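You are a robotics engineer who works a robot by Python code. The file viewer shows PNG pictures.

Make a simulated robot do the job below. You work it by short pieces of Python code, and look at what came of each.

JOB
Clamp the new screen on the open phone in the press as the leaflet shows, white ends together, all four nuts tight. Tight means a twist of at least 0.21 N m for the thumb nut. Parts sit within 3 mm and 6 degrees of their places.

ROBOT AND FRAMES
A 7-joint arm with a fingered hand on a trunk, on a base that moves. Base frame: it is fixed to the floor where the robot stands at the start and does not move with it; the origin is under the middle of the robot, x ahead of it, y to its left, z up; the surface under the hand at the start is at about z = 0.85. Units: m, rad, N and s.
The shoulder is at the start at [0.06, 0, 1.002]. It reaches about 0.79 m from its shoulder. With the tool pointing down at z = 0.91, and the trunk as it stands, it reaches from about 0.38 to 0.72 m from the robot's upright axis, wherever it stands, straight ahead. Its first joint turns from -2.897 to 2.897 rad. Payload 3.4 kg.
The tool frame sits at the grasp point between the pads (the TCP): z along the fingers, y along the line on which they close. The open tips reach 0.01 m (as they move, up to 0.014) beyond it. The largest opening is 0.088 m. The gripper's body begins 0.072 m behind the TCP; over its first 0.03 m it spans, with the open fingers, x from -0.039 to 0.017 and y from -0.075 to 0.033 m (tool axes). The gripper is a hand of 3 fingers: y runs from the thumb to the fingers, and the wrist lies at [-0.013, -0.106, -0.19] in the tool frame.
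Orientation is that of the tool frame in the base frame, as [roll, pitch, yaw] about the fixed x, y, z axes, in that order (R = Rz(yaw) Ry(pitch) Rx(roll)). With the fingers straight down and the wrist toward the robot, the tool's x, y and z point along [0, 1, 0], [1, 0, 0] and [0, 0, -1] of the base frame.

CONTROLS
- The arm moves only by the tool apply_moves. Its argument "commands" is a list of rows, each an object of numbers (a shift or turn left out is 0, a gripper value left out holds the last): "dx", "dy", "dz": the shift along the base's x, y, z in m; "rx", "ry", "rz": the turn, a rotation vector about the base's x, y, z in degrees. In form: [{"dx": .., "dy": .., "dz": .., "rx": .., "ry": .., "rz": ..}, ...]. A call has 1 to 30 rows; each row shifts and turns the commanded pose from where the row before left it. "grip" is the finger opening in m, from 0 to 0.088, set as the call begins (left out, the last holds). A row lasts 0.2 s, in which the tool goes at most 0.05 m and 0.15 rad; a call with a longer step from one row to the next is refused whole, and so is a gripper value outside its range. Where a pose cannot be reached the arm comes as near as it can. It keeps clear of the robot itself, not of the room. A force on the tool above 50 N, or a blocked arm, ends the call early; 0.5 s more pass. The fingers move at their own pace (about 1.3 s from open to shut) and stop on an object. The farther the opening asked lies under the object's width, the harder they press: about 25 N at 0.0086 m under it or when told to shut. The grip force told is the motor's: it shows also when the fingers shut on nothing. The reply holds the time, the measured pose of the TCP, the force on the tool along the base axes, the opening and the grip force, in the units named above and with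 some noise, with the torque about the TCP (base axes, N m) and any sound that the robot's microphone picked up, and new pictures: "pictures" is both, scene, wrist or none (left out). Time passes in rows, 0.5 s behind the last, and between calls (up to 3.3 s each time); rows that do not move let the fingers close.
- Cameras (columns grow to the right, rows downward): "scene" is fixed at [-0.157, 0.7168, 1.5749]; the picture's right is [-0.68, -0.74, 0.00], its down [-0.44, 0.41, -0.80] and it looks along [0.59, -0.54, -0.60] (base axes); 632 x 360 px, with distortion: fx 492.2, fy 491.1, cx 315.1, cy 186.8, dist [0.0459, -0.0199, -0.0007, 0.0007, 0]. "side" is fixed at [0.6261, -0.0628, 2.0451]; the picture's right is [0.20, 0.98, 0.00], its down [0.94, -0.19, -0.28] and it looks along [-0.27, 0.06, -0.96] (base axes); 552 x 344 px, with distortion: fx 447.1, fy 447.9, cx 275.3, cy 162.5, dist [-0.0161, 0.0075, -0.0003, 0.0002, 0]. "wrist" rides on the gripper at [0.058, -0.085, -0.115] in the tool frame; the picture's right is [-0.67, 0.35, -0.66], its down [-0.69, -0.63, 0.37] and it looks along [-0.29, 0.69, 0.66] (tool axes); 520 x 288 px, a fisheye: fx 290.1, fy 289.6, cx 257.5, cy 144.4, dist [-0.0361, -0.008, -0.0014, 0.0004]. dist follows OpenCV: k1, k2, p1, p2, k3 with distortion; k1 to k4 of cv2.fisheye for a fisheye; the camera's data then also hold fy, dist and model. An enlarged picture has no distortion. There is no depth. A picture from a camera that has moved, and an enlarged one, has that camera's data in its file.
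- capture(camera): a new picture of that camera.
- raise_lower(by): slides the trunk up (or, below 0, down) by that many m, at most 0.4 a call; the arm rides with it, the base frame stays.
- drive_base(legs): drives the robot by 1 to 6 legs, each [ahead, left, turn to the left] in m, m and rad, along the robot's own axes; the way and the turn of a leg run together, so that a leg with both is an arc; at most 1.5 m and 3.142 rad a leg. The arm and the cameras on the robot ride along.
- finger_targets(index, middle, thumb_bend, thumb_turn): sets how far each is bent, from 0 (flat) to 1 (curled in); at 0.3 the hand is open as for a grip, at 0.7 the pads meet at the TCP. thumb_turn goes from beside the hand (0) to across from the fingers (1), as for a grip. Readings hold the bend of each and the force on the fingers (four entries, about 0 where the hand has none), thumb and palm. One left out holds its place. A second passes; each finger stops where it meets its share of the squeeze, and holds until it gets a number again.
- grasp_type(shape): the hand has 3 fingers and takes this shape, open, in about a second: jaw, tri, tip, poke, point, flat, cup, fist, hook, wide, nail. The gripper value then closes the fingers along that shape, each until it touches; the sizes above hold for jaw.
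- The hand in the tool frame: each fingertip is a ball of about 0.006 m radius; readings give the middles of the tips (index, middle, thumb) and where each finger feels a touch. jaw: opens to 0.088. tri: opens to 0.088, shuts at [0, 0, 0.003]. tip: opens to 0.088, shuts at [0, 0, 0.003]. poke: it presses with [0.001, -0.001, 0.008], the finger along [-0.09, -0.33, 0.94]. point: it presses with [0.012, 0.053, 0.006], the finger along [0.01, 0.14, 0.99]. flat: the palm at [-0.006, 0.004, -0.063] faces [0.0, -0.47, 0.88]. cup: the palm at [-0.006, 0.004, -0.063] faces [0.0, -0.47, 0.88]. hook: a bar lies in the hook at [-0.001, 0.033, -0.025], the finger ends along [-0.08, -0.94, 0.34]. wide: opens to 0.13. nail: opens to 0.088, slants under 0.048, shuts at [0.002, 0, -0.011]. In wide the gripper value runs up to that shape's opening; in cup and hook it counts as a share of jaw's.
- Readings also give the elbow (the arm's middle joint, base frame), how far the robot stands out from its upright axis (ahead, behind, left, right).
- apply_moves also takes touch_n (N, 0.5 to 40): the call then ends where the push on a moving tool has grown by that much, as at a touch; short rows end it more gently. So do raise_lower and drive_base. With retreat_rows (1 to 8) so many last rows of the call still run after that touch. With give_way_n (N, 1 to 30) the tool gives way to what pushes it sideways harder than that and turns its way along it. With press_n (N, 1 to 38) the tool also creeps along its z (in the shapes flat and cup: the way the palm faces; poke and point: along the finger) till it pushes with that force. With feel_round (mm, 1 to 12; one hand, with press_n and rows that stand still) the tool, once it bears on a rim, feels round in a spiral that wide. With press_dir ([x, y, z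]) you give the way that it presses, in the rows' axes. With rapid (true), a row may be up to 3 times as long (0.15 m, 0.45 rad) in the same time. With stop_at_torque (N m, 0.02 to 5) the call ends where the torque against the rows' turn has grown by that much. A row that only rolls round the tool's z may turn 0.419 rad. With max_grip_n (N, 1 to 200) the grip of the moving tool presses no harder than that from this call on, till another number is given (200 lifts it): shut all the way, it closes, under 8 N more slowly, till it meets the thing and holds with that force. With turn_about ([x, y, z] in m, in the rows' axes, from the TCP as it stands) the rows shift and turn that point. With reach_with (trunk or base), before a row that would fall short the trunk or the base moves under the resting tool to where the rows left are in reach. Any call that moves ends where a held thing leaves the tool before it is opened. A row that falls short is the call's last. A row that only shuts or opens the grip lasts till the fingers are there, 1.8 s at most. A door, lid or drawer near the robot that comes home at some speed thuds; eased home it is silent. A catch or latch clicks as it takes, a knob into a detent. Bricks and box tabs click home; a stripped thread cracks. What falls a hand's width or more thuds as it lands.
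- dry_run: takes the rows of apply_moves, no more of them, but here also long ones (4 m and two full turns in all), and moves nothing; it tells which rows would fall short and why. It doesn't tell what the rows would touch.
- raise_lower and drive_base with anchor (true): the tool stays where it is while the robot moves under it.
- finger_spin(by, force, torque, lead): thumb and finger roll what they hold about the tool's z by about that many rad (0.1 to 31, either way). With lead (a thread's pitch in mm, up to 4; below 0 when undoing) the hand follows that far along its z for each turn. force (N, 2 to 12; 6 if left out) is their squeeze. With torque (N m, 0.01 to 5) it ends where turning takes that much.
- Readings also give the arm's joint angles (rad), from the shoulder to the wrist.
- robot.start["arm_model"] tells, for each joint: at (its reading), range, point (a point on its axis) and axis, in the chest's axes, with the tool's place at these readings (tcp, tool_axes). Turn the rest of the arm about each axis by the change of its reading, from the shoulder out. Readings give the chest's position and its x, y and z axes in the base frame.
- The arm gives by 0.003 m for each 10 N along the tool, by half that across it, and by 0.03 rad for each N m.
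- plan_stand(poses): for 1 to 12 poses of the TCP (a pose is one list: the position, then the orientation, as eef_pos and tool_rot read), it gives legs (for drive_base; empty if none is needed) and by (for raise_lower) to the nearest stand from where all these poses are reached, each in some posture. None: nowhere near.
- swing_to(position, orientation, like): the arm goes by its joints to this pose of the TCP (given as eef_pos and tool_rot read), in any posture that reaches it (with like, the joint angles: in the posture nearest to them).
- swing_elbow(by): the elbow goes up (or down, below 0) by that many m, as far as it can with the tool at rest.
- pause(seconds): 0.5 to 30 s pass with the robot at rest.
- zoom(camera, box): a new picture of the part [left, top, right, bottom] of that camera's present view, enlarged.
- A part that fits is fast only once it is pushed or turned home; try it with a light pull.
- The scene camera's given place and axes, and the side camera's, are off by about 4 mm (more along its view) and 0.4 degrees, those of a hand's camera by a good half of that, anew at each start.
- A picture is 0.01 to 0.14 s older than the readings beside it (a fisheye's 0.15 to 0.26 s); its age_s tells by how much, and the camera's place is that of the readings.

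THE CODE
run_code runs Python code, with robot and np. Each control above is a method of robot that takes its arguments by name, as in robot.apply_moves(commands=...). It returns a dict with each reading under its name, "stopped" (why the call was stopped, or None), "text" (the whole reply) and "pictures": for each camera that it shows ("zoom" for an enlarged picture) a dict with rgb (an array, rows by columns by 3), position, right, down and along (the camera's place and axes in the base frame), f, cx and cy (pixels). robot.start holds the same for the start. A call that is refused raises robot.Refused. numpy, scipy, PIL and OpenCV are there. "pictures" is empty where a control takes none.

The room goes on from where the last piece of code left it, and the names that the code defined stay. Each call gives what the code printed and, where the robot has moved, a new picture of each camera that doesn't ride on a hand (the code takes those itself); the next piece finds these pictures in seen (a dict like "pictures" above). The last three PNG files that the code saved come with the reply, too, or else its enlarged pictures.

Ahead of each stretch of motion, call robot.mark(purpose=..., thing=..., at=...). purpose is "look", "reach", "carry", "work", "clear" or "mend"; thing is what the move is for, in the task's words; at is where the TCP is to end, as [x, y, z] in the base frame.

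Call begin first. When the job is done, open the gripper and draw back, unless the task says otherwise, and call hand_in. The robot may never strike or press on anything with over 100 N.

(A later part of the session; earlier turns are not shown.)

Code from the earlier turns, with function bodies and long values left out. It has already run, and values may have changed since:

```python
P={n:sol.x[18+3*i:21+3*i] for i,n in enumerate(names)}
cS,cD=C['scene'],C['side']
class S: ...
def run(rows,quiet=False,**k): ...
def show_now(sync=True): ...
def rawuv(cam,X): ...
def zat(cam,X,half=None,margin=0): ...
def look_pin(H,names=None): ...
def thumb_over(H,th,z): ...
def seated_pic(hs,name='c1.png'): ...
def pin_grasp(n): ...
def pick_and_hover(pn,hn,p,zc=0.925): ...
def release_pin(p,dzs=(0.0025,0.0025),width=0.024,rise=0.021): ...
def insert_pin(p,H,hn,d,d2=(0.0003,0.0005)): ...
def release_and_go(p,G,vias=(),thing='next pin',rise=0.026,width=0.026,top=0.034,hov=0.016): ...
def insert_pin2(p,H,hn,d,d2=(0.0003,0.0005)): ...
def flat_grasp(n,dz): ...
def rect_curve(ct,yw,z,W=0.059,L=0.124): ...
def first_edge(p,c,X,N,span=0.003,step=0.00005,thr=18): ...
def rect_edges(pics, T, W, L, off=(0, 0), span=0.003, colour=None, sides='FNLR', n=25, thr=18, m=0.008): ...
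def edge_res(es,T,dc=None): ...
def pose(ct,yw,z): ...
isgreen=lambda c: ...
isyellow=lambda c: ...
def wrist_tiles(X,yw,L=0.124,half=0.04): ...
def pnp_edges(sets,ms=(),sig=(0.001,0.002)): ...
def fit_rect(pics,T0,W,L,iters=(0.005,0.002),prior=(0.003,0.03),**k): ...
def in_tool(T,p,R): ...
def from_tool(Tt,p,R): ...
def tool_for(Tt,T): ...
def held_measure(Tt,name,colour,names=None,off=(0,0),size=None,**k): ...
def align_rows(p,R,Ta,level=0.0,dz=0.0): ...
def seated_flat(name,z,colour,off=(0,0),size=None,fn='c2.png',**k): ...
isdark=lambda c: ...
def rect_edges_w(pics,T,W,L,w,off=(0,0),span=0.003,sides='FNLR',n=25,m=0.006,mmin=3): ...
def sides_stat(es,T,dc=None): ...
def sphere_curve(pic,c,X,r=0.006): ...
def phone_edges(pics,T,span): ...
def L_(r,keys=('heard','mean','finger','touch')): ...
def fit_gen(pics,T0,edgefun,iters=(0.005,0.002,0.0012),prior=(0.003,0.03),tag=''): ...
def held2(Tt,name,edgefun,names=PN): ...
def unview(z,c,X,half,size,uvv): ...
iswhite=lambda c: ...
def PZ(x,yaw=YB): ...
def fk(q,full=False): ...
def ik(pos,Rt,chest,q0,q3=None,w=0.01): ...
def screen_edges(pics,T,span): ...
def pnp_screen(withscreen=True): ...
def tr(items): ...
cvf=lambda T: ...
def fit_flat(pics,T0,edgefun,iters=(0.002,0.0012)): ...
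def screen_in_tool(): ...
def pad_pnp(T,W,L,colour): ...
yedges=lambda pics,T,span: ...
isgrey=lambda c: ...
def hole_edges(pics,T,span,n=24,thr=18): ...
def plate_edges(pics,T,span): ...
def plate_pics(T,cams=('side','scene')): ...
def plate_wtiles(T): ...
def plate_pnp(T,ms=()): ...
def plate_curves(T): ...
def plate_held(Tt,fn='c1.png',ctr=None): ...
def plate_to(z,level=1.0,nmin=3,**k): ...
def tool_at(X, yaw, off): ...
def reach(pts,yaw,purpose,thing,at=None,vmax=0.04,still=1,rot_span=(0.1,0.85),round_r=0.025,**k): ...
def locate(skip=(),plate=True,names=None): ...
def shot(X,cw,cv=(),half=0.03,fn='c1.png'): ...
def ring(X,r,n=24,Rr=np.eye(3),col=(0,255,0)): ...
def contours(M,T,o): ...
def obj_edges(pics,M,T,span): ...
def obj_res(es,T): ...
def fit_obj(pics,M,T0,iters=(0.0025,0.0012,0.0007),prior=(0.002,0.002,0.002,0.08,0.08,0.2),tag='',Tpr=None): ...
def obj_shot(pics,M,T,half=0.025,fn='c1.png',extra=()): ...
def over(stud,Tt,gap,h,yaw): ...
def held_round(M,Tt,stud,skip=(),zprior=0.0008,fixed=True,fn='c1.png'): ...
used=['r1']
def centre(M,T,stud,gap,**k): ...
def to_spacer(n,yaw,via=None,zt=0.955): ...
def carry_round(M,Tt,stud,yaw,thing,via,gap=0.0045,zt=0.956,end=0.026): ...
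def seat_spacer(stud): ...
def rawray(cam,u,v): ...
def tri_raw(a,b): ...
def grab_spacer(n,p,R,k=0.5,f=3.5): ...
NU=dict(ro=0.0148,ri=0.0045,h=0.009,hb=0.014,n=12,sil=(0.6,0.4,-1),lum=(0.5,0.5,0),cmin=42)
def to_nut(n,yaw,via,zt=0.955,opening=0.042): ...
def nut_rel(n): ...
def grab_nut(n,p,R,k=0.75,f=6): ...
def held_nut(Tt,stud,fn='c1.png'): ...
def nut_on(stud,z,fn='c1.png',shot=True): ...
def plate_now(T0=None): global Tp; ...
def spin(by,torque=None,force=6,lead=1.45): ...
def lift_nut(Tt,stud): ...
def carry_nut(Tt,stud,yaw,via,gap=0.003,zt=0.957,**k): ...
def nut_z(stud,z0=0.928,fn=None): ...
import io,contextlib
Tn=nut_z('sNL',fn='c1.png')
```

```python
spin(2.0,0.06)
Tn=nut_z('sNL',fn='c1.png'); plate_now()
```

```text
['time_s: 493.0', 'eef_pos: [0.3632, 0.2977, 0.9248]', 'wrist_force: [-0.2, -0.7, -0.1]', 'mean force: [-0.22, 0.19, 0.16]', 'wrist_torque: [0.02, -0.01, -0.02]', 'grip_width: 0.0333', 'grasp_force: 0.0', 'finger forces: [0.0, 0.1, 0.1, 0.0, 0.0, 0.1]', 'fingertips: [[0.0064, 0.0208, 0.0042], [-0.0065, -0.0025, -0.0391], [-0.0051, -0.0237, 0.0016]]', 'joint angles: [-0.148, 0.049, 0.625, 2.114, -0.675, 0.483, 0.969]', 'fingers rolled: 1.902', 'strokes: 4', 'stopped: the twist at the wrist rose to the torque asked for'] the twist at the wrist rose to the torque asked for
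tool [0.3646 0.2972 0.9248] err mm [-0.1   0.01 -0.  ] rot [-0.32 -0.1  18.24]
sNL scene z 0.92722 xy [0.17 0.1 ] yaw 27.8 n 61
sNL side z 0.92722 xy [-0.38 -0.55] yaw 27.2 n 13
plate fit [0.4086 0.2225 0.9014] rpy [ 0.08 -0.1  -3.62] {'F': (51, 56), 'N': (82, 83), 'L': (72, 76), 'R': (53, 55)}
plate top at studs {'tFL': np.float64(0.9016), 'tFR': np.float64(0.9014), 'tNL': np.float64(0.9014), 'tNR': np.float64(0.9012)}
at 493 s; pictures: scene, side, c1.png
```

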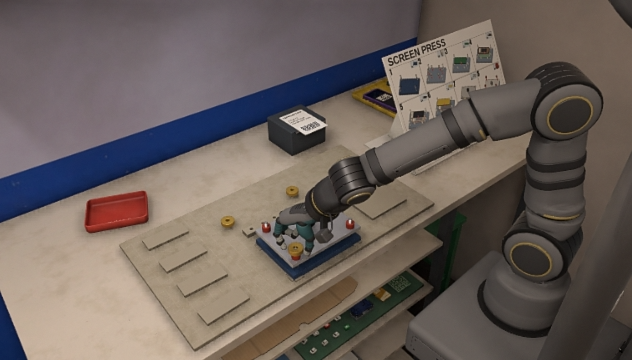

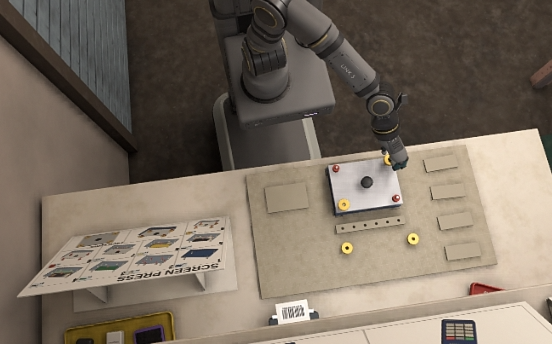

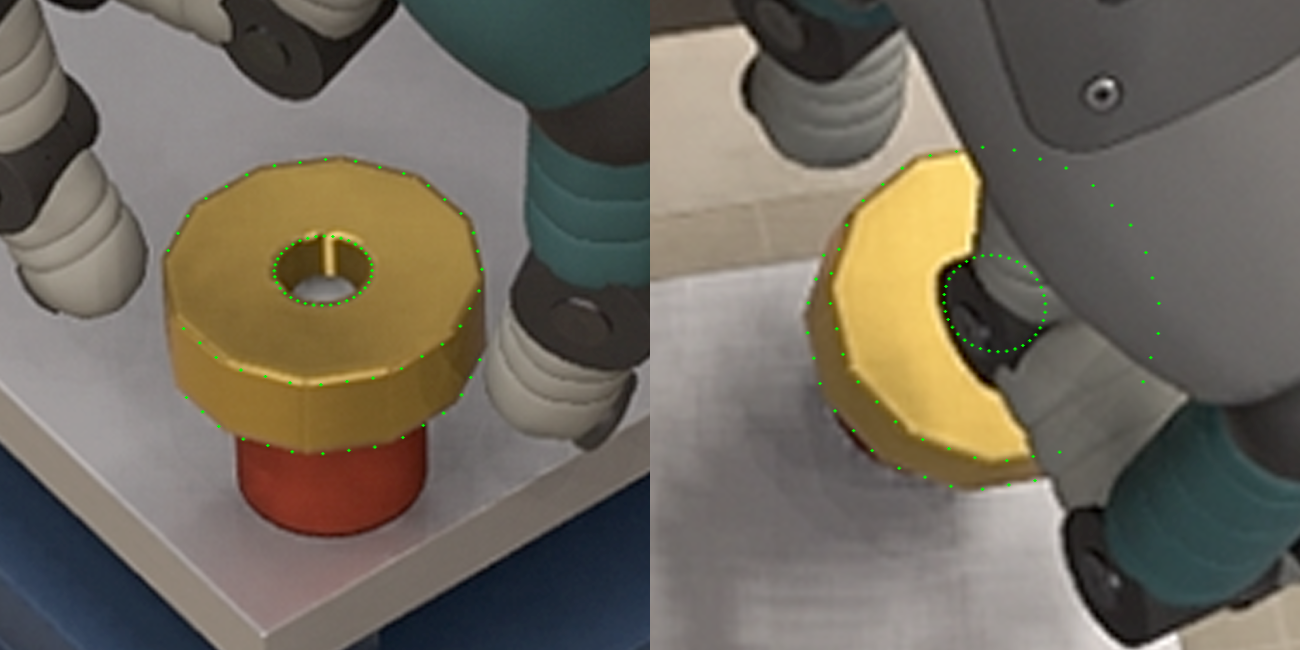

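```python
ON=np.array([-0.0003,-0.0025,-0.0012])
def to_nut(n,yaw,via,zt=0.955,opening=0.041,hover=0.0015):
    tg=tool_at(P[n],yaw,ON+[0,0,hover])
    pts=[[S.p[0],S.p[1],zt]]+via+[[tg[0],tg[1],0.915],tg]
    reach(pts,yaw,'reach','thumb nut',grip=opening)
    return nut_rel(n)
p,R,cw=to_nut('n1',12,[[0.505,0.309,0.953]],zt=0.953); L_(S.last)
```

```text
t 495.7 pos [0.5721, 0.3147, 0.8735] cmd [0.5721 0.3155 0.8757] rot [-0.02  0.15 11.99] F [-0.2, -0.9, 0.3] T [0.01, -0.03, 0.04] w 0.0397 gf 0.1 stop None
tool [0.5724 0.3149 0.8754] err mm [ 0.28 -0.64 -0.3 ] rot [ 0.06  0.09 11.85]
['n1']
pnp n 1 tool [0.5728 0.3145 0.8758] vs kin mm [ 0.37 -0.39  0.44] rot [ 0.05  0.08 11.85] rms 0.2
nut in tool [ 0.83 -2.92  0.45]
wrist top [0.5699 0.3148 0.8756] tilt [-0.8 -0.6] inl [(59, 81)]
wrist-only in tool [ 0.86 -2.72  0.28]
['finger forces: [0.0, 0.0, 0.0, 0.0, 0.0, 0.0]', 'fingertips: [[0.0002, 0.026, 0.0043], [-0.0074, -0.0027, -0.0388], [0.0, -0.0274, 0.0017]]']
at 496 s; pictures: scene, side, c1.png
```

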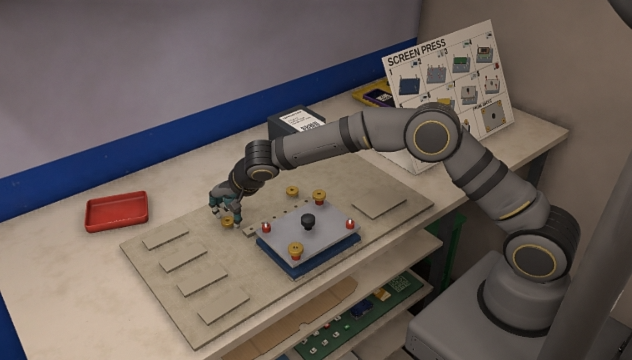

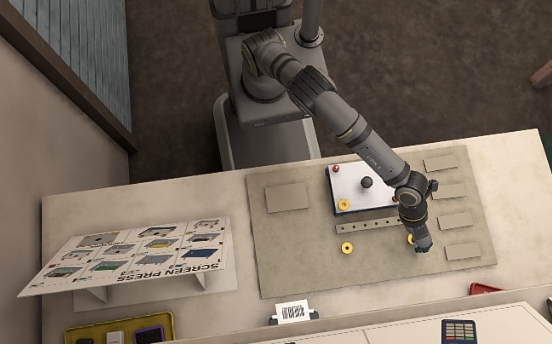

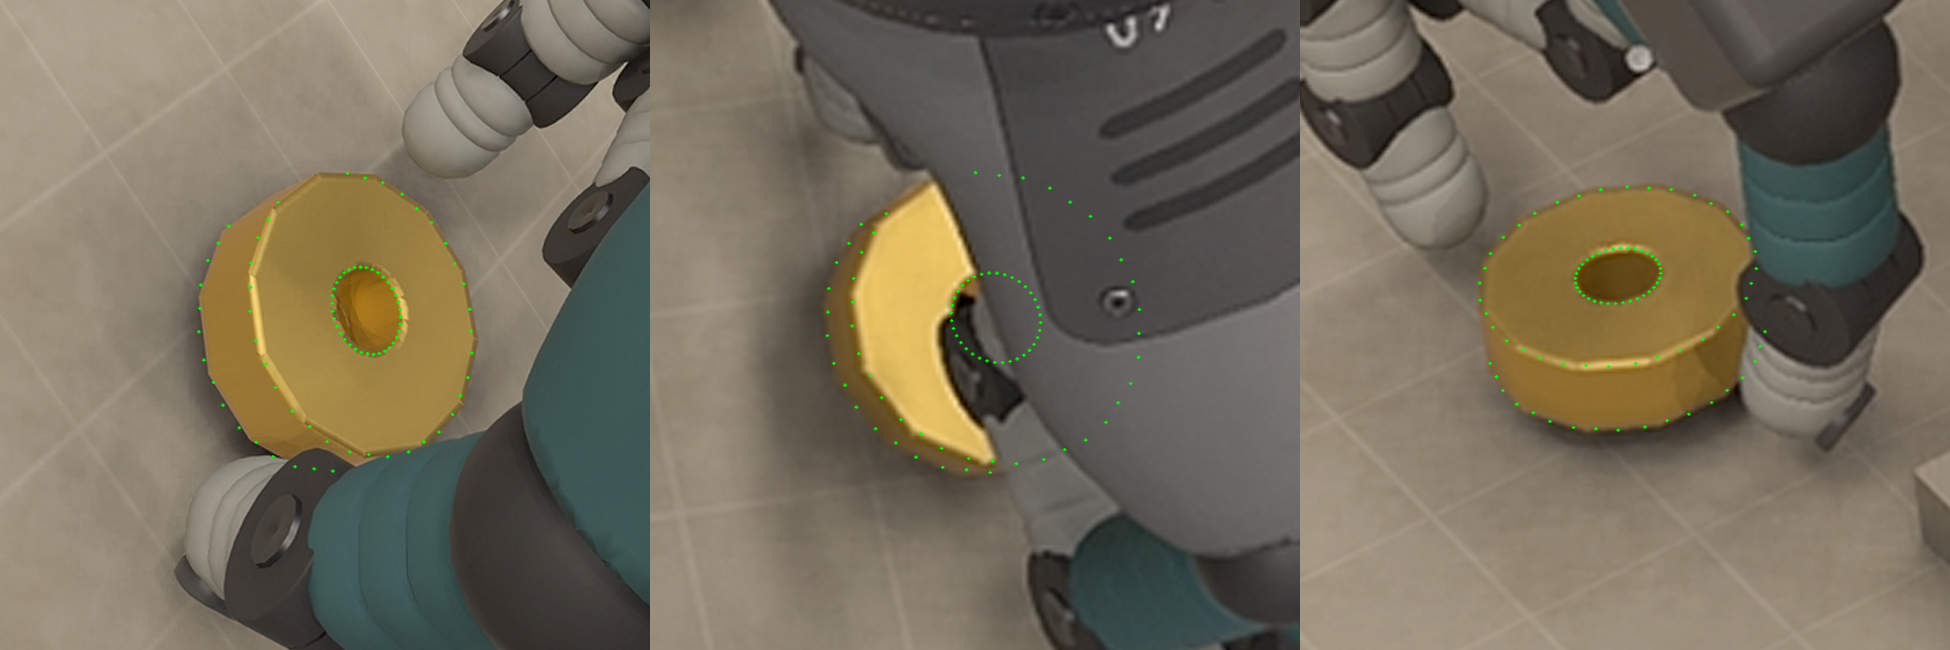

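```python
ON=np.array([-0.0003,-0.0025,-0.0007])
Tt=grab_nut('n1',p,R,k=0.4); used.append('n1')
if 0.018<S.last['grip_width']<0.03: Tt=lift_nut(Tt,'sFL')
```

```text
t 497.6 pos [0.5724, 0.3151, 0.8757] cmd [0.5719 0.316  0.8746] rot [-0.02  0.15 11.87] F [0.1, -0.4, 0.2] T [0.02, 0.01, -0.02] w 0.024 gf 6.1 stop None
['mean force: [-0.02, 0.11, 0.05]', 'finger forces: [5.2, 0.0, 0.1, 0.1, 5.2, 0.0]', 'fingertips: [[0.0004, 0.016, 0.003], [-0.007, -0.0036, -0.0466], [-0.0006, -0.0199, 0.0024]]', 'touch: [[-0.0005, 0.0123, 0.0034], -, [0.0005, -0.0155, 0.0014]]']
tool [0.5734 0.3154 0.8751] err mm [ 1.56 -0.55  0.5 ] rot [ 0.04  0.07 11.8 ]
wrist top [0.5699 0.3149 0.8763] tilt [ 1.6 -2.1] inl [(47, 63)]
in tool [ 0.2355 -3.5953 -1.2707]
t 498.9 pos [0.5716, 0.3161, 0.9043] cmd [0.5719 0.316  0.9026] rot [-0.02  0.15 11.87] F [0.0, -0.3, 0.5] T [-0.04, -0.02, -0.02] w 0.024 gf 5.8 stop None
['finger forces: [5.2, 0.0, 0.1, 0.1, 5.3, 0.1]', 'fingertips: [[0.0004, 0.016, 0.003], [-0.0069, -0.0024, -0.0485], [-0.0006, -0.0199, 0.0024]]', 'touch: [[0.0003, 0.0121, 0.0033], -, [0.0, -0.017, 0.0025]]']
tool [0.5714 0.3159 0.9034] err mm [-0.43 -0.09  0.84] rot [ 0.06  0.1  11.77]
wrist top [0.5685 0.3151 0.9039] tilt [ 1.7 -1.9] inl [(53, 70)]
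[-0.1229 -3.0437 -0.5407]
at 499 s; pictures: scene, side, c1.png
```

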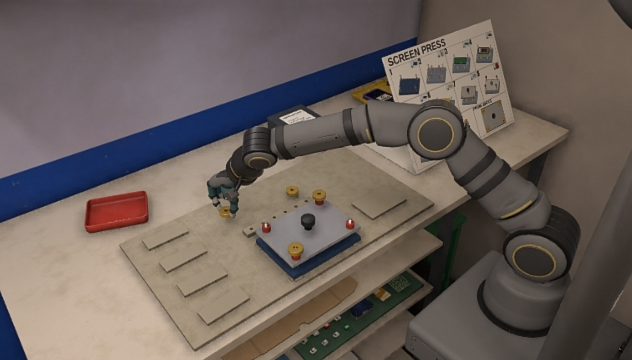

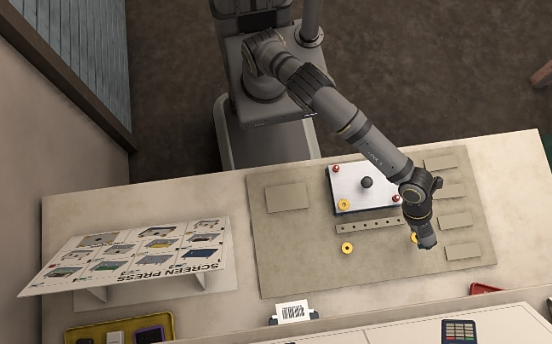

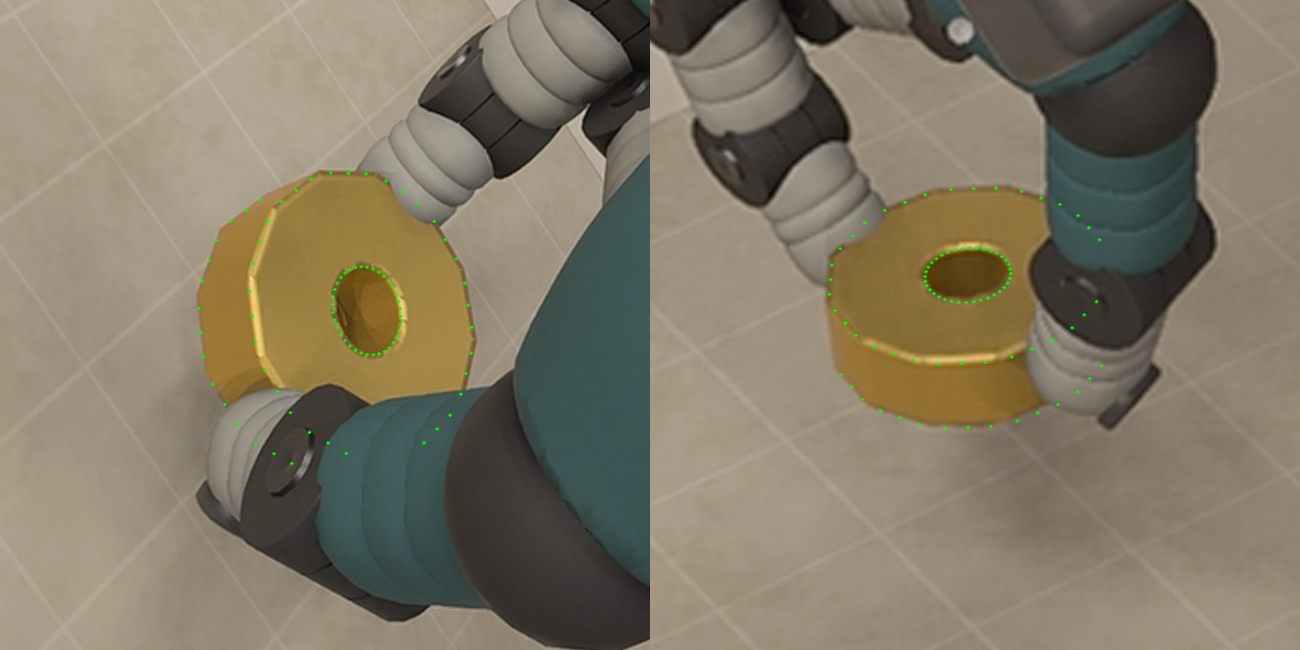

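```python
used+=['sFR','sNL']
p,R,Tw,Tj=carry_nut(Tt,'sFL',18,[[0.545,0.309,0.955]],zt=0.955)
```

```text
t 500.7 pos [0.4637, 0.2925, 0.9392] cmd [0.4649 0.2907 0.9399] rot [ 0.16  0.12 18.23] F [0.0, 0.7, -0.1] T [0.0, -0.02, -0.01] w 0.0248 gf 6.4 stop None
tool [0.4632 0.2919 0.9386] err mm [-1.64  1.21 -1.36] rot [ 0.11  0.03 18.01]
['mean force: [-0.28, -0.49, -0.82]', 'finger forces: [5.4, 0.1, 0.0, 0.0, 5.4, 0.0]', 'fingertips: [[0.0004, 0.016, 0.003], [-0.0069, -0.0024, -0.0485], [-0.0006, -0.0199, 0.0024]]', 'touch: [[0.0004, 0.0121, 0.0022], -, [0.001, -0.0156, 0.0012]]']
['k4', 'n3']
pnp tool [0.4648 0.2915 0.9397] vs kin mm [ 1.54 -0.41  1.13] rot [ 0.3   0.09 18.24] med 0.21 n 43
pnp tool [0.4648 0.2915 0.9397] vs kin mm [ 1.61 -0.39  1.15] rot [ 0.29  0.14 18.24] med 0.16 n 43
{'F': 5, 'N': 1, 'L': 25, 'R': 0, 'tFL': 0, 'tFR': 0, 'tNL': 2, 'tNR': 0}
wrist top [0.4621 0.2906 0.9405] tilt [ 2.  -0.4] inl [(52, 69)]
joint top [0.4612 0.2907 0.9411] tilt [ 2.7 -1.2] inl [(45, 67), (15, 27), (39, 64)]
bottom vs stud top mm [0.2  1.47 3.03] in tool [ 0.01 -2.86 -0.77] yaw 29.2
bottom vs stud top mm [-0.51  1.71  3.7 ] in tool [ 0.36 -3.7  -1.42] yaw 27.7
at 501 s; pictures: scene, side, c1.png
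```

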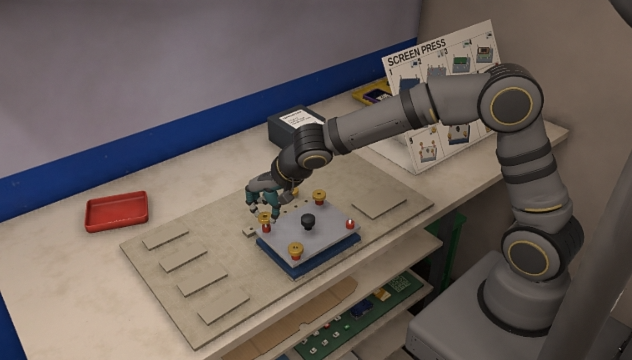

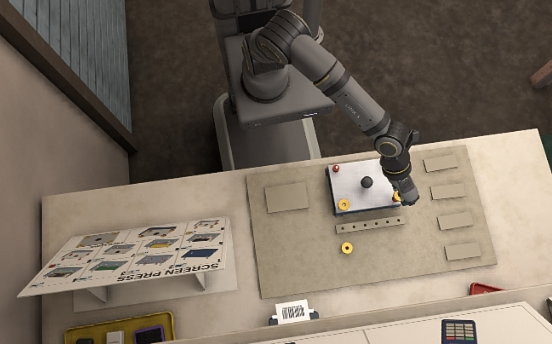

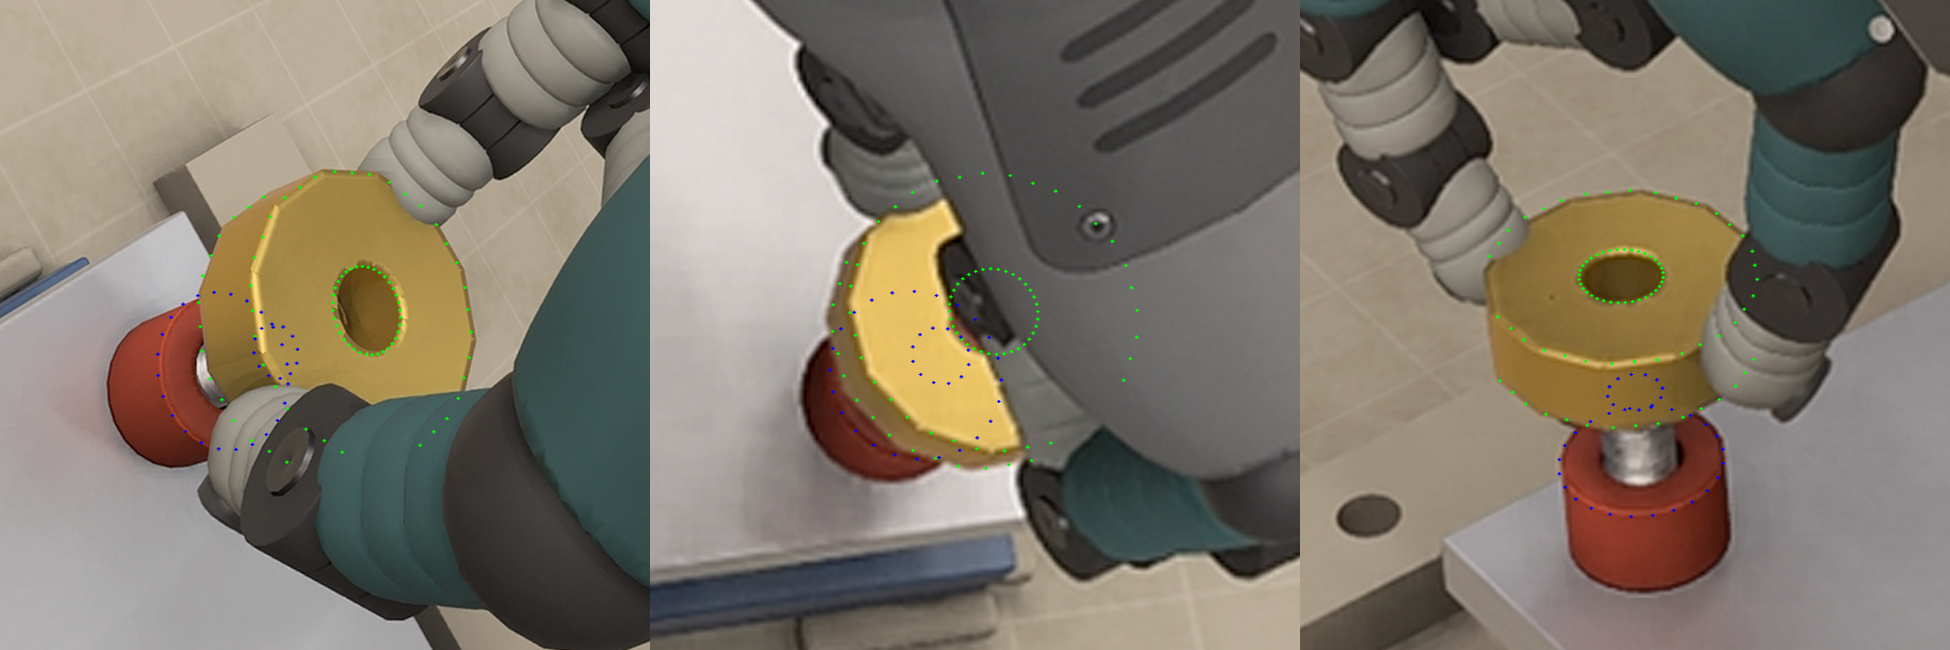

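```python
Tt=in_tool(Tj,p,R)
run([dict(dx=0.0002,dy=-0.0006,dz=-0.0013)]*2+[dict(dx=0)]); show_now(False)
p,R,Tw,Tj=held_nut(Tt,'sFL')
```

```text
t 501.5 pos [0.4654, 0.2888, 0.9385] cmd [0.4653 0.2895 0.9373] rot [ 0.15  0.17 18.12] F [0.2, 0.1, -0.7] T [-0.01, -0.02, 0.01] w 0.0248 gf 6.2 stop None
tool [0.466  0.2878 0.9369] err mm [ 0.75 -1.62 -0.39] rot [ 0.06  0.2  18.03]
['k4']
pnp tool [0.4651 0.2901 0.9375] vs kin mm [-0.96  2.26  0.52] rot [ 0.07  0.15 18.19] med 0.21 n 47
pnp tool [0.4651 0.2902 0.9374] vs kin mm [-0.96  2.36  0.45] rot [-0.02  0.2  18.22] med 0.14 n 38
{'F': 2, 'N': 1, 'L': 25, 'R': 0, 'tFL': 0, 'tFR': 0, 'tNL': 2, 'tNR': 0}
wrist top [0.4621 0.2895 0.9385] tilt [1.2 0.3] inl [(47, 62)]
joint top [0.4621 0.2891 0.9384] tilt [1.2 0.8] inl [(40, 61), (15, 27), (48, 68)]
bottom vs stud top mm [0.04 0.16 1.08] in tool [ 0.23 -3.03 -1.15] yaw 28.5
bottom vs stud top mm [-0.09 -0.21  0.96] in tool [-0.12 -3.14 -1.03] yaw 28.9
at 501 s; pictures: scene, side, c1.png
```

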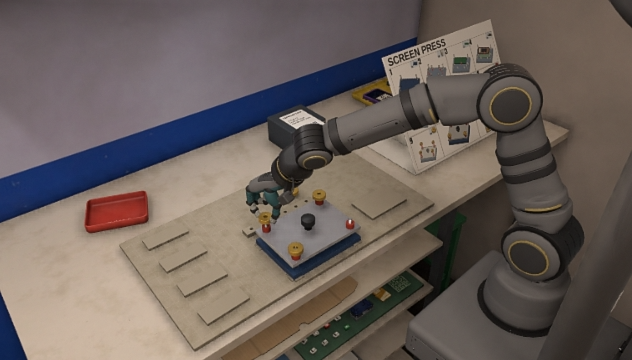

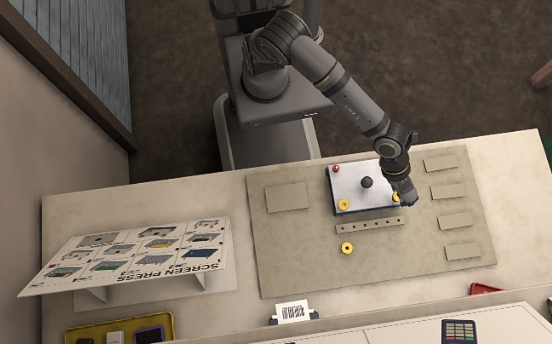

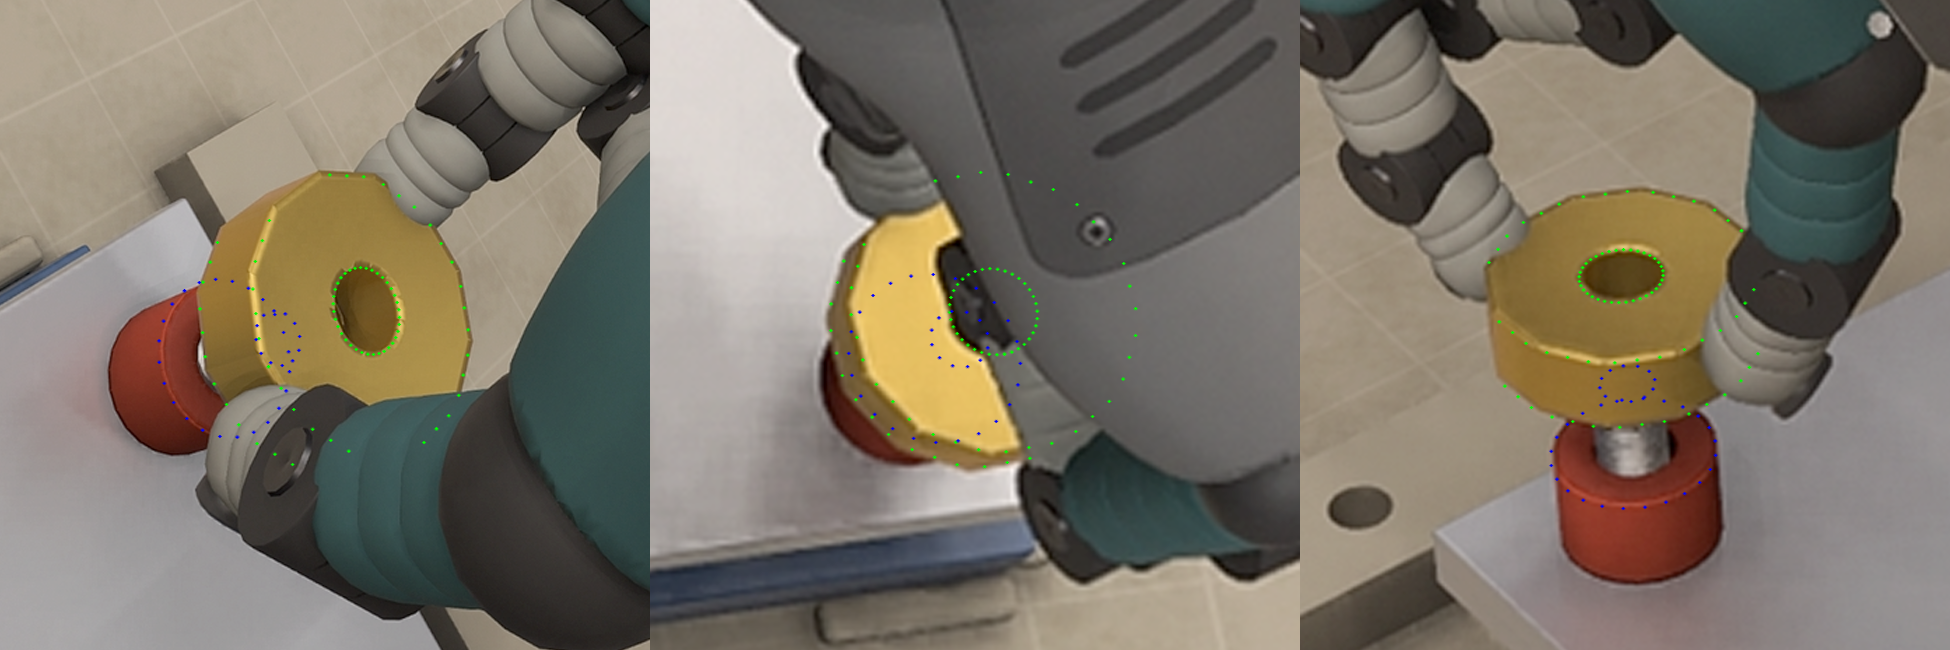

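```python
Tt=in_tool(Tj,p,R)
run([dict(dz=-0.0015)]*3+[dict(dz=-0.001)]*3+[dict(dx=0)]*2,touch_n=2.5); L_(S.last); show_now()
Tn=nut_z('sFL',0.9325,fn='c1.png')
if 0.9315<Tn[1][2]<0.9331:
    robot.mark(purpose='work',thing='thumb nut',at=[0.465,0.29,0.9262])
    spin(15.5,0.08)
    Tn=nut_z('sFL',0.9285,fn='c1.png'); plate_now()
```

```text
t 503.3 pos [0.4646, 0.2897, 0.9328] cmd [0.4653 0.2895 0.9298] rot [ 0.16  0.12 18.23] F [0.0, 1.5, -0.2] T [0.05, -0.01, -0.01] w 0.0252 gf 6.1 stop stopped in row 6: the force on the tool changed by as much as was asked; the commanded pose now lies on the row's line, as far along as the tool got
['finger forces: [6.0, 0.0, 0.1, 0.0, 4.9, 0.1]', 'fingertips: [[0.0004, 0.016, 0.003], [-0.0069, -0.0024, -0.0485], [0.0005, -0.0207, 0.002]]', 'touch: [[-0.0002, 0.0119, 0.0026], -, [0.0003, -0.0143, 0.0026]]']
tool [0.4655 0.2893 0.9317] err mm [ 0.22 -0.19  1.9 ] rot [ 0.1   0.13 18.11]
sFL scene z 0.93238 xy [0.16 0.07] yaw 1.7 n 47
sFL side z 0.93238 xy [0.38 0.43] yaw 28.9 n 15
['time_s: 552.9', 'eef_pos: [0.4659, 0.2892, 0.9281]', 'wrist_force: [0.3, 0.3, 0.0]', 'wrist_torque: [0.02, -0.01, 0.02]', 'grip_width: 0.0323', 'grasp_force: 0.0', 'finger forces: [0.0, 0.0, 0.0, 0.0, 0.1, 0.0]', 'fingertips: [[0.0045, 0.0211, 0.0032], [-0.0064, -0.0015, -0.0431], [-0.0033, -0.0238, 0.0022]]', 'joint angles: [-0.084, 0.342, 0.565, 1.777, -0.688, 0.529, 0.756]', 'fingers rolled: 15.464', 'strokes: 25'] None
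tool [0.4661 0.2884 0.928 ] err mm [ 0.65 -0.91 -3.69] rot [ 0.1   0.12 17.98]
sFL scene z 0.92846 xy [0.14 0.01] yaw 16.5 n 54
sFL side z 0.92846 xy [0.2 0.5] yaw 15.7 n 17
plate fit [0.4085 0.2225 0.9014] rpy [ 0.08 -0.05 -3.61] {'F': (73, 76), 'N': (83, 86), 'L': (17, 46), 'R': (66, 72)}
plate top at studs {'tFL': np.float64(0.9015), 'tFR': np.float64(0.9014), 'tNL': np.float64(0.9015), 'tNR': np.float64(0.9013)}
at 553 s; pictures: scene, side, c1.png
```

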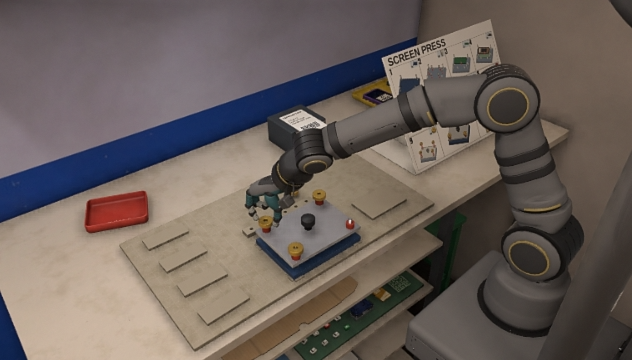

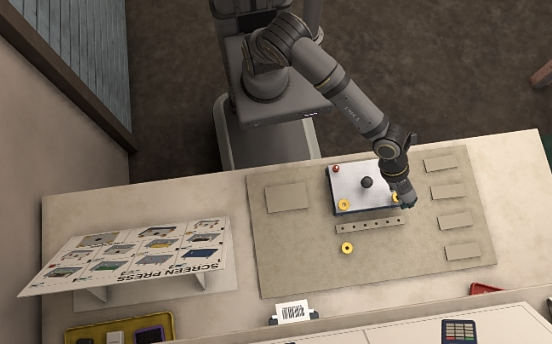

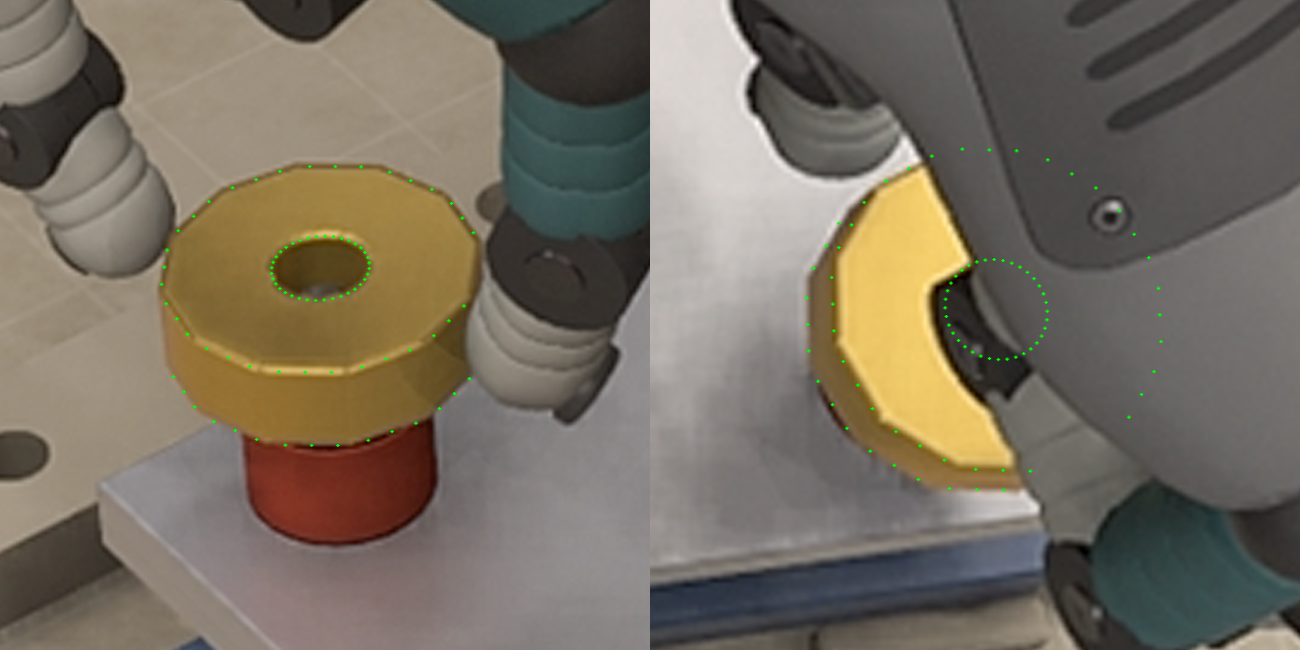

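```python
spin(5.0,0.05)
Tn=nut_z('sFL',0.9275,fn='c1.png'); plate_now()
```

```text
['time_s: 573.8', 'eef_pos: [0.4648, 0.2881, 0.9284]', 'wrist_force: [0.0, 0.0, -0.6]', 'mean force: [-0.61, -0.34, -0.05]', 'wrist_torque: [0.03, 0.0, -0.02]', 'grip_width: 0.0286', 'grasp_force: 0.0', 'finger forces: [0.1, 0.0, 0.0, 0.0, 0.1, 0.0]', 'fingertips: [[0.0051, 0.0209, 0.0043], [-0.007, -0.0025, -0.041], [-0.0041, -0.023, 0.0028]]', 'joint angles: [-0.086, 0.342, 0.564, 1.782, -0.691, 0.525, 0.759]', 'fingers rolled: 4.974', 'strokes: 9'] None
tool [0.4654 0.2879 0.9272] err mm [-0.71 -0.44 -0.84] rot [ 0.15  0.06 17.95]
sFL scene z 0.92718 xy [0.14 0.04] yaw 20.2 n 55
sFL side z 0.92718 xy [0.25 0.42] yaw 18.0 n 17
plate fit [0.4085 0.2226 0.9014] rpy [ 0.01  0.04 -3.62] {'F': (75, 77), 'N': (79, 83), 'L': (22, 46), 'R': (63, 74)}
plate top at studs {'tFL': np.float64(0.9014), 'tFR': np.float64(0.9014), 'tNL': np.float64(0.9015), 'tNR': np.float64(0.9014)}
at 574 s; pictures: scene, side, c1.png
```

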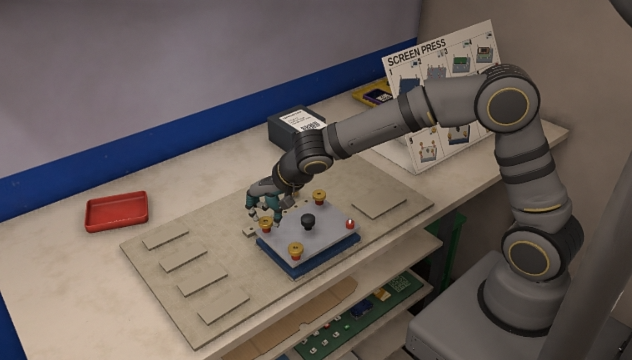

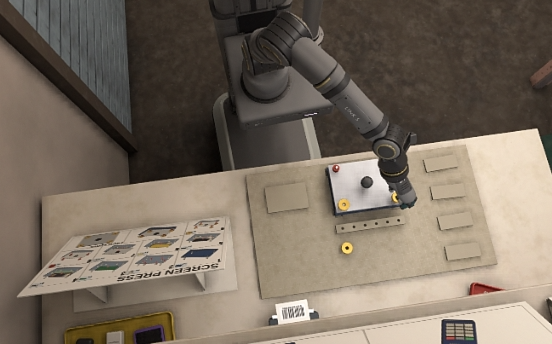

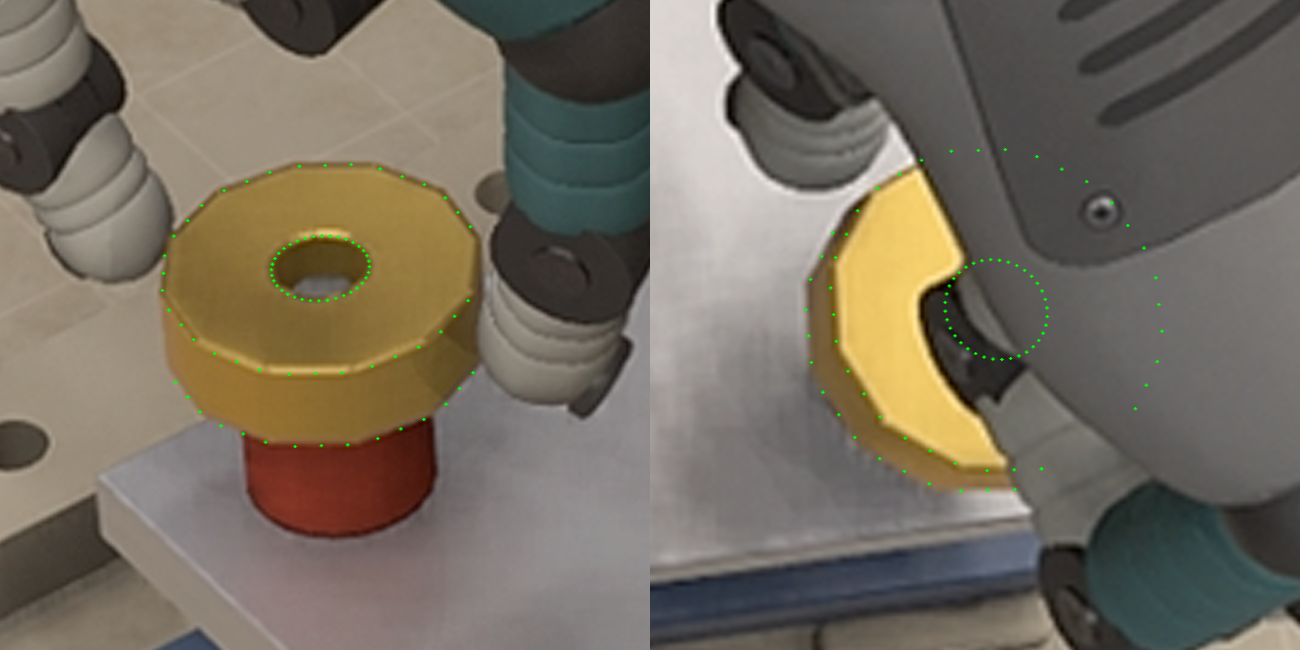

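```python
used.append('sFL')
ON=np.array([-0.0003,-0.0025,-0.0012])
p,R,cw=to_nut('n3',34,[[0.52,0.205,0.953]],zt=0.953); L_(S.last)
```

```text
t 576.4 pos [0.5586, 0.1423, 0.8769] cmd [0.5594 0.1417 0.8757] rot [ 0.14  0.14 33.87] F [-0.6, -0.6, -0.3] T [-0.02, 0.0, 0.01] w 0.0361 gf 0.1 stop None
tool [0.559  0.1416 0.876 ] err mm [-0.41 -0.13  0.33] rot [ 0.08  0.07 33.76]
['k2', 'k3', 'k4', 'k5', 'k6', 'n3']
pnp n 6 tool [0.5596 0.1425 0.8762] vs kin mm [0.6  0.9  0.14] rot [ 0.14  0.09 33.86] rms 1.02
nut in tool [-0.84 -3.08  0.77]
wrist top [0.5583 0.1401 0.8752] tilt [ 0. -1.] inl [(56, 72)]
wrist-only in tool [-1.3  -2.44  0.98]
['finger forces: [0.0, 0.0, 0.0, 0.0, 0.1, 0.0]', 'fingertips: [[0.0003, 0.0267, 0.0042], [-0.0083, -0.0029, -0.0394], [-0.0001, -0.0278, 0.0023]]']
at 576 s; pictures: scene, side, c1.png
```

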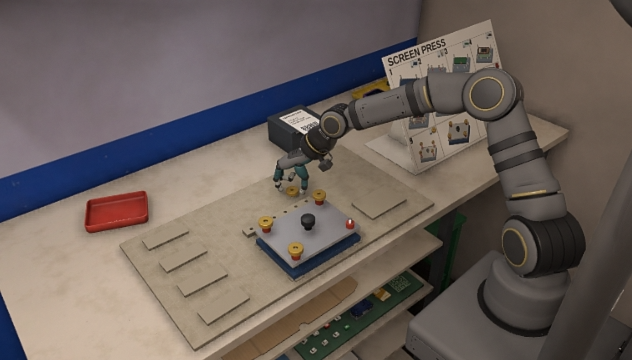

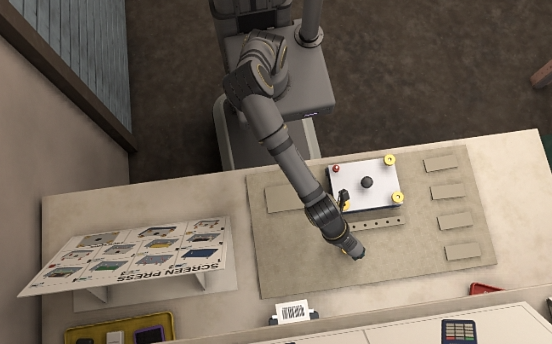

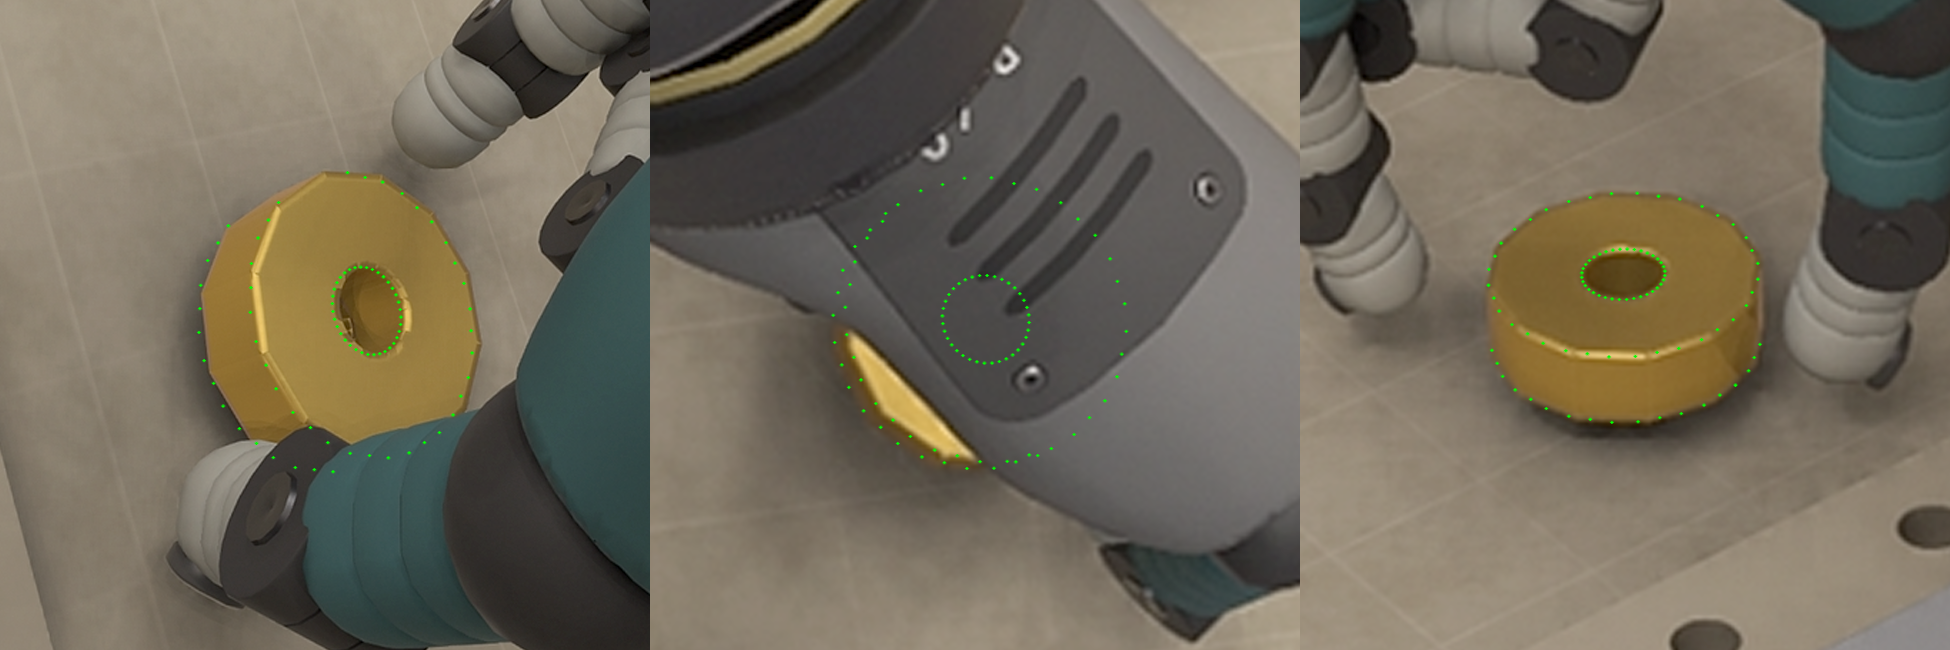

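```python
ON=np.array([0.0002,-0.0029,-0.0007])
Tt=grab_nut('n3',p,R,k=0.6); used.append('n3')
if 0.018<S.last['grip_width']<0.03:
    Tt=lift_nut(Tt,'sNR')
    if np.abs(Tt[1]-ON).max()<0.002:
        p,R,Tw,Tj=carry_nut(Tt,'sNR',34,[[0.535,0.143,0.957]],zt=0.957)
```

```text
t 578.1 pos [0.5599, 0.1422, 0.8755] cmd [0.5597 0.1412 0.8742] rot [ 0.07 -0.02 33.82] F [0.3, 0.1, 0.3] T [-0.04, 0.02, 0.05] w 0.0223 gf 5.8 stop None
['mean force: [0.0, -0.33, 0.39]', 'finger forces: [6.9, 0.0, 0.0, 0.0, 6.9, 0.0]', 'fingertips: [[0.0003, 0.0169, 0.0036], [-0.0078, -0.0029, -0.0462], [-0.0003, -0.0185, 0.0032]]', 'touch: [[0.0017, 0.0139, 0.0037], -, [-0.0012, -0.0155, 0.0036]]']
tool [0.5594 0.143  0.8752] err mm [-0.29  1.79  0.99] rot [ 0.15  0.12 33.78]
wrist top [0.5575 0.1409 0.8764] tilt [-0.2 -0.5] inl [(46, 63)]
in tool [-0.6362 -2.6701 -1.1783]
t 579.6 pos [0.5596, 0.1411, 0.9025] cmd [0.5597 0.1412 0.9022] rot [ 0.07 -0.02 33.82] F [-0.4, -0.7, -1.6] T [0.03, -0.01, 0.04] w 0.0223 gf 6.3 stop None
['finger forces: [6.9, 0.1, 0.0, 0.1, 6.9, 0.0]', 'fingertips: [[0.0003, 0.0169, 0.0036], [-0.0083, -0.0035, -0.0492], [-0.0003, -0.0185, 0.0032]]', 'touch: [[0.0013, 0.0137, 0.0035], -, [-0.0007, -0.0157, 0.0023]]']
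tool [0.5598 0.1424 0.9032] err mm [0.14 1.25 1.02] rot [ 0.12  0.11 33.74]
wrist top [0.5584 0.1403 0.9037] tilt [1.4 1. ] inl [(50, 68)]
[-0.9895 -2.2921 -0.4655]
t 582.3 pos [0.3547, 0.1588, 0.9403] cmd [0.3547 0.1583 0.94  ] rot [-0.01 -0.16 34.27] F [-1.1, -0.2, 0.9] T [-0.02, 0.01, 0.02] w 0.0224 gf 6.0 stop None
tool [0.3534 0.1593 0.9397] err mm [-1.32  1.01 -0.32] rot [ 0.03 -0.06 34.14]
['mean force: [-0.2, 0.32, -0.74]', 'finger forces: [6.8, 0.0, 0.1, 0.0, 6.9, 0.1]', 'fingertips: [[0.0003, 0.0169, 0.0036], [-0.0083, -0.0035, -0.0492], [-0.0003, -0.0185, 0.0032]]', 'touch: [[0.0016, 0.0133, 0.003], -, [-0.001, -0.0153, 0.0022]]']
[]
pnp tool [0.354  0.1602 0.9403] vs kin mm [0.6  0.95 0.61] rot [-0.    0.01 34.17] med 0.37 n 49
pnp tool [0.3539 0.1601 0.9404] vs kin mm [0.54 0.88 0.72] rot [-0.02  0.01 34.17] med 0.33 n 51
{'F': 6, 'N': 17, 'L': 18, 'R': 3, 'tFL': 0, 'tFR': 0, 'tNL': 0, 'tNR': 1}
wrist top [0.3526 0.1582 0.9409] tilt [ 1.3 -0.2] inl [(51, 64)]
joint top [0.3522 0.1581 0.9413] tilt [1.6 0.4] inl [(52, 66), (3, 14), (50, 76)]
bottom vs stud top mm [-0.71  2.35  3.48] in tool [-0.88 -2.2  -0.53] yaw 18.7
bottom vs stud top mm [-1.26  2.29  3.79] in tool [-0.76 -2.6  -0.85] yaw 18.1
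at 582 s; pictures: scene, side, c1.png
```

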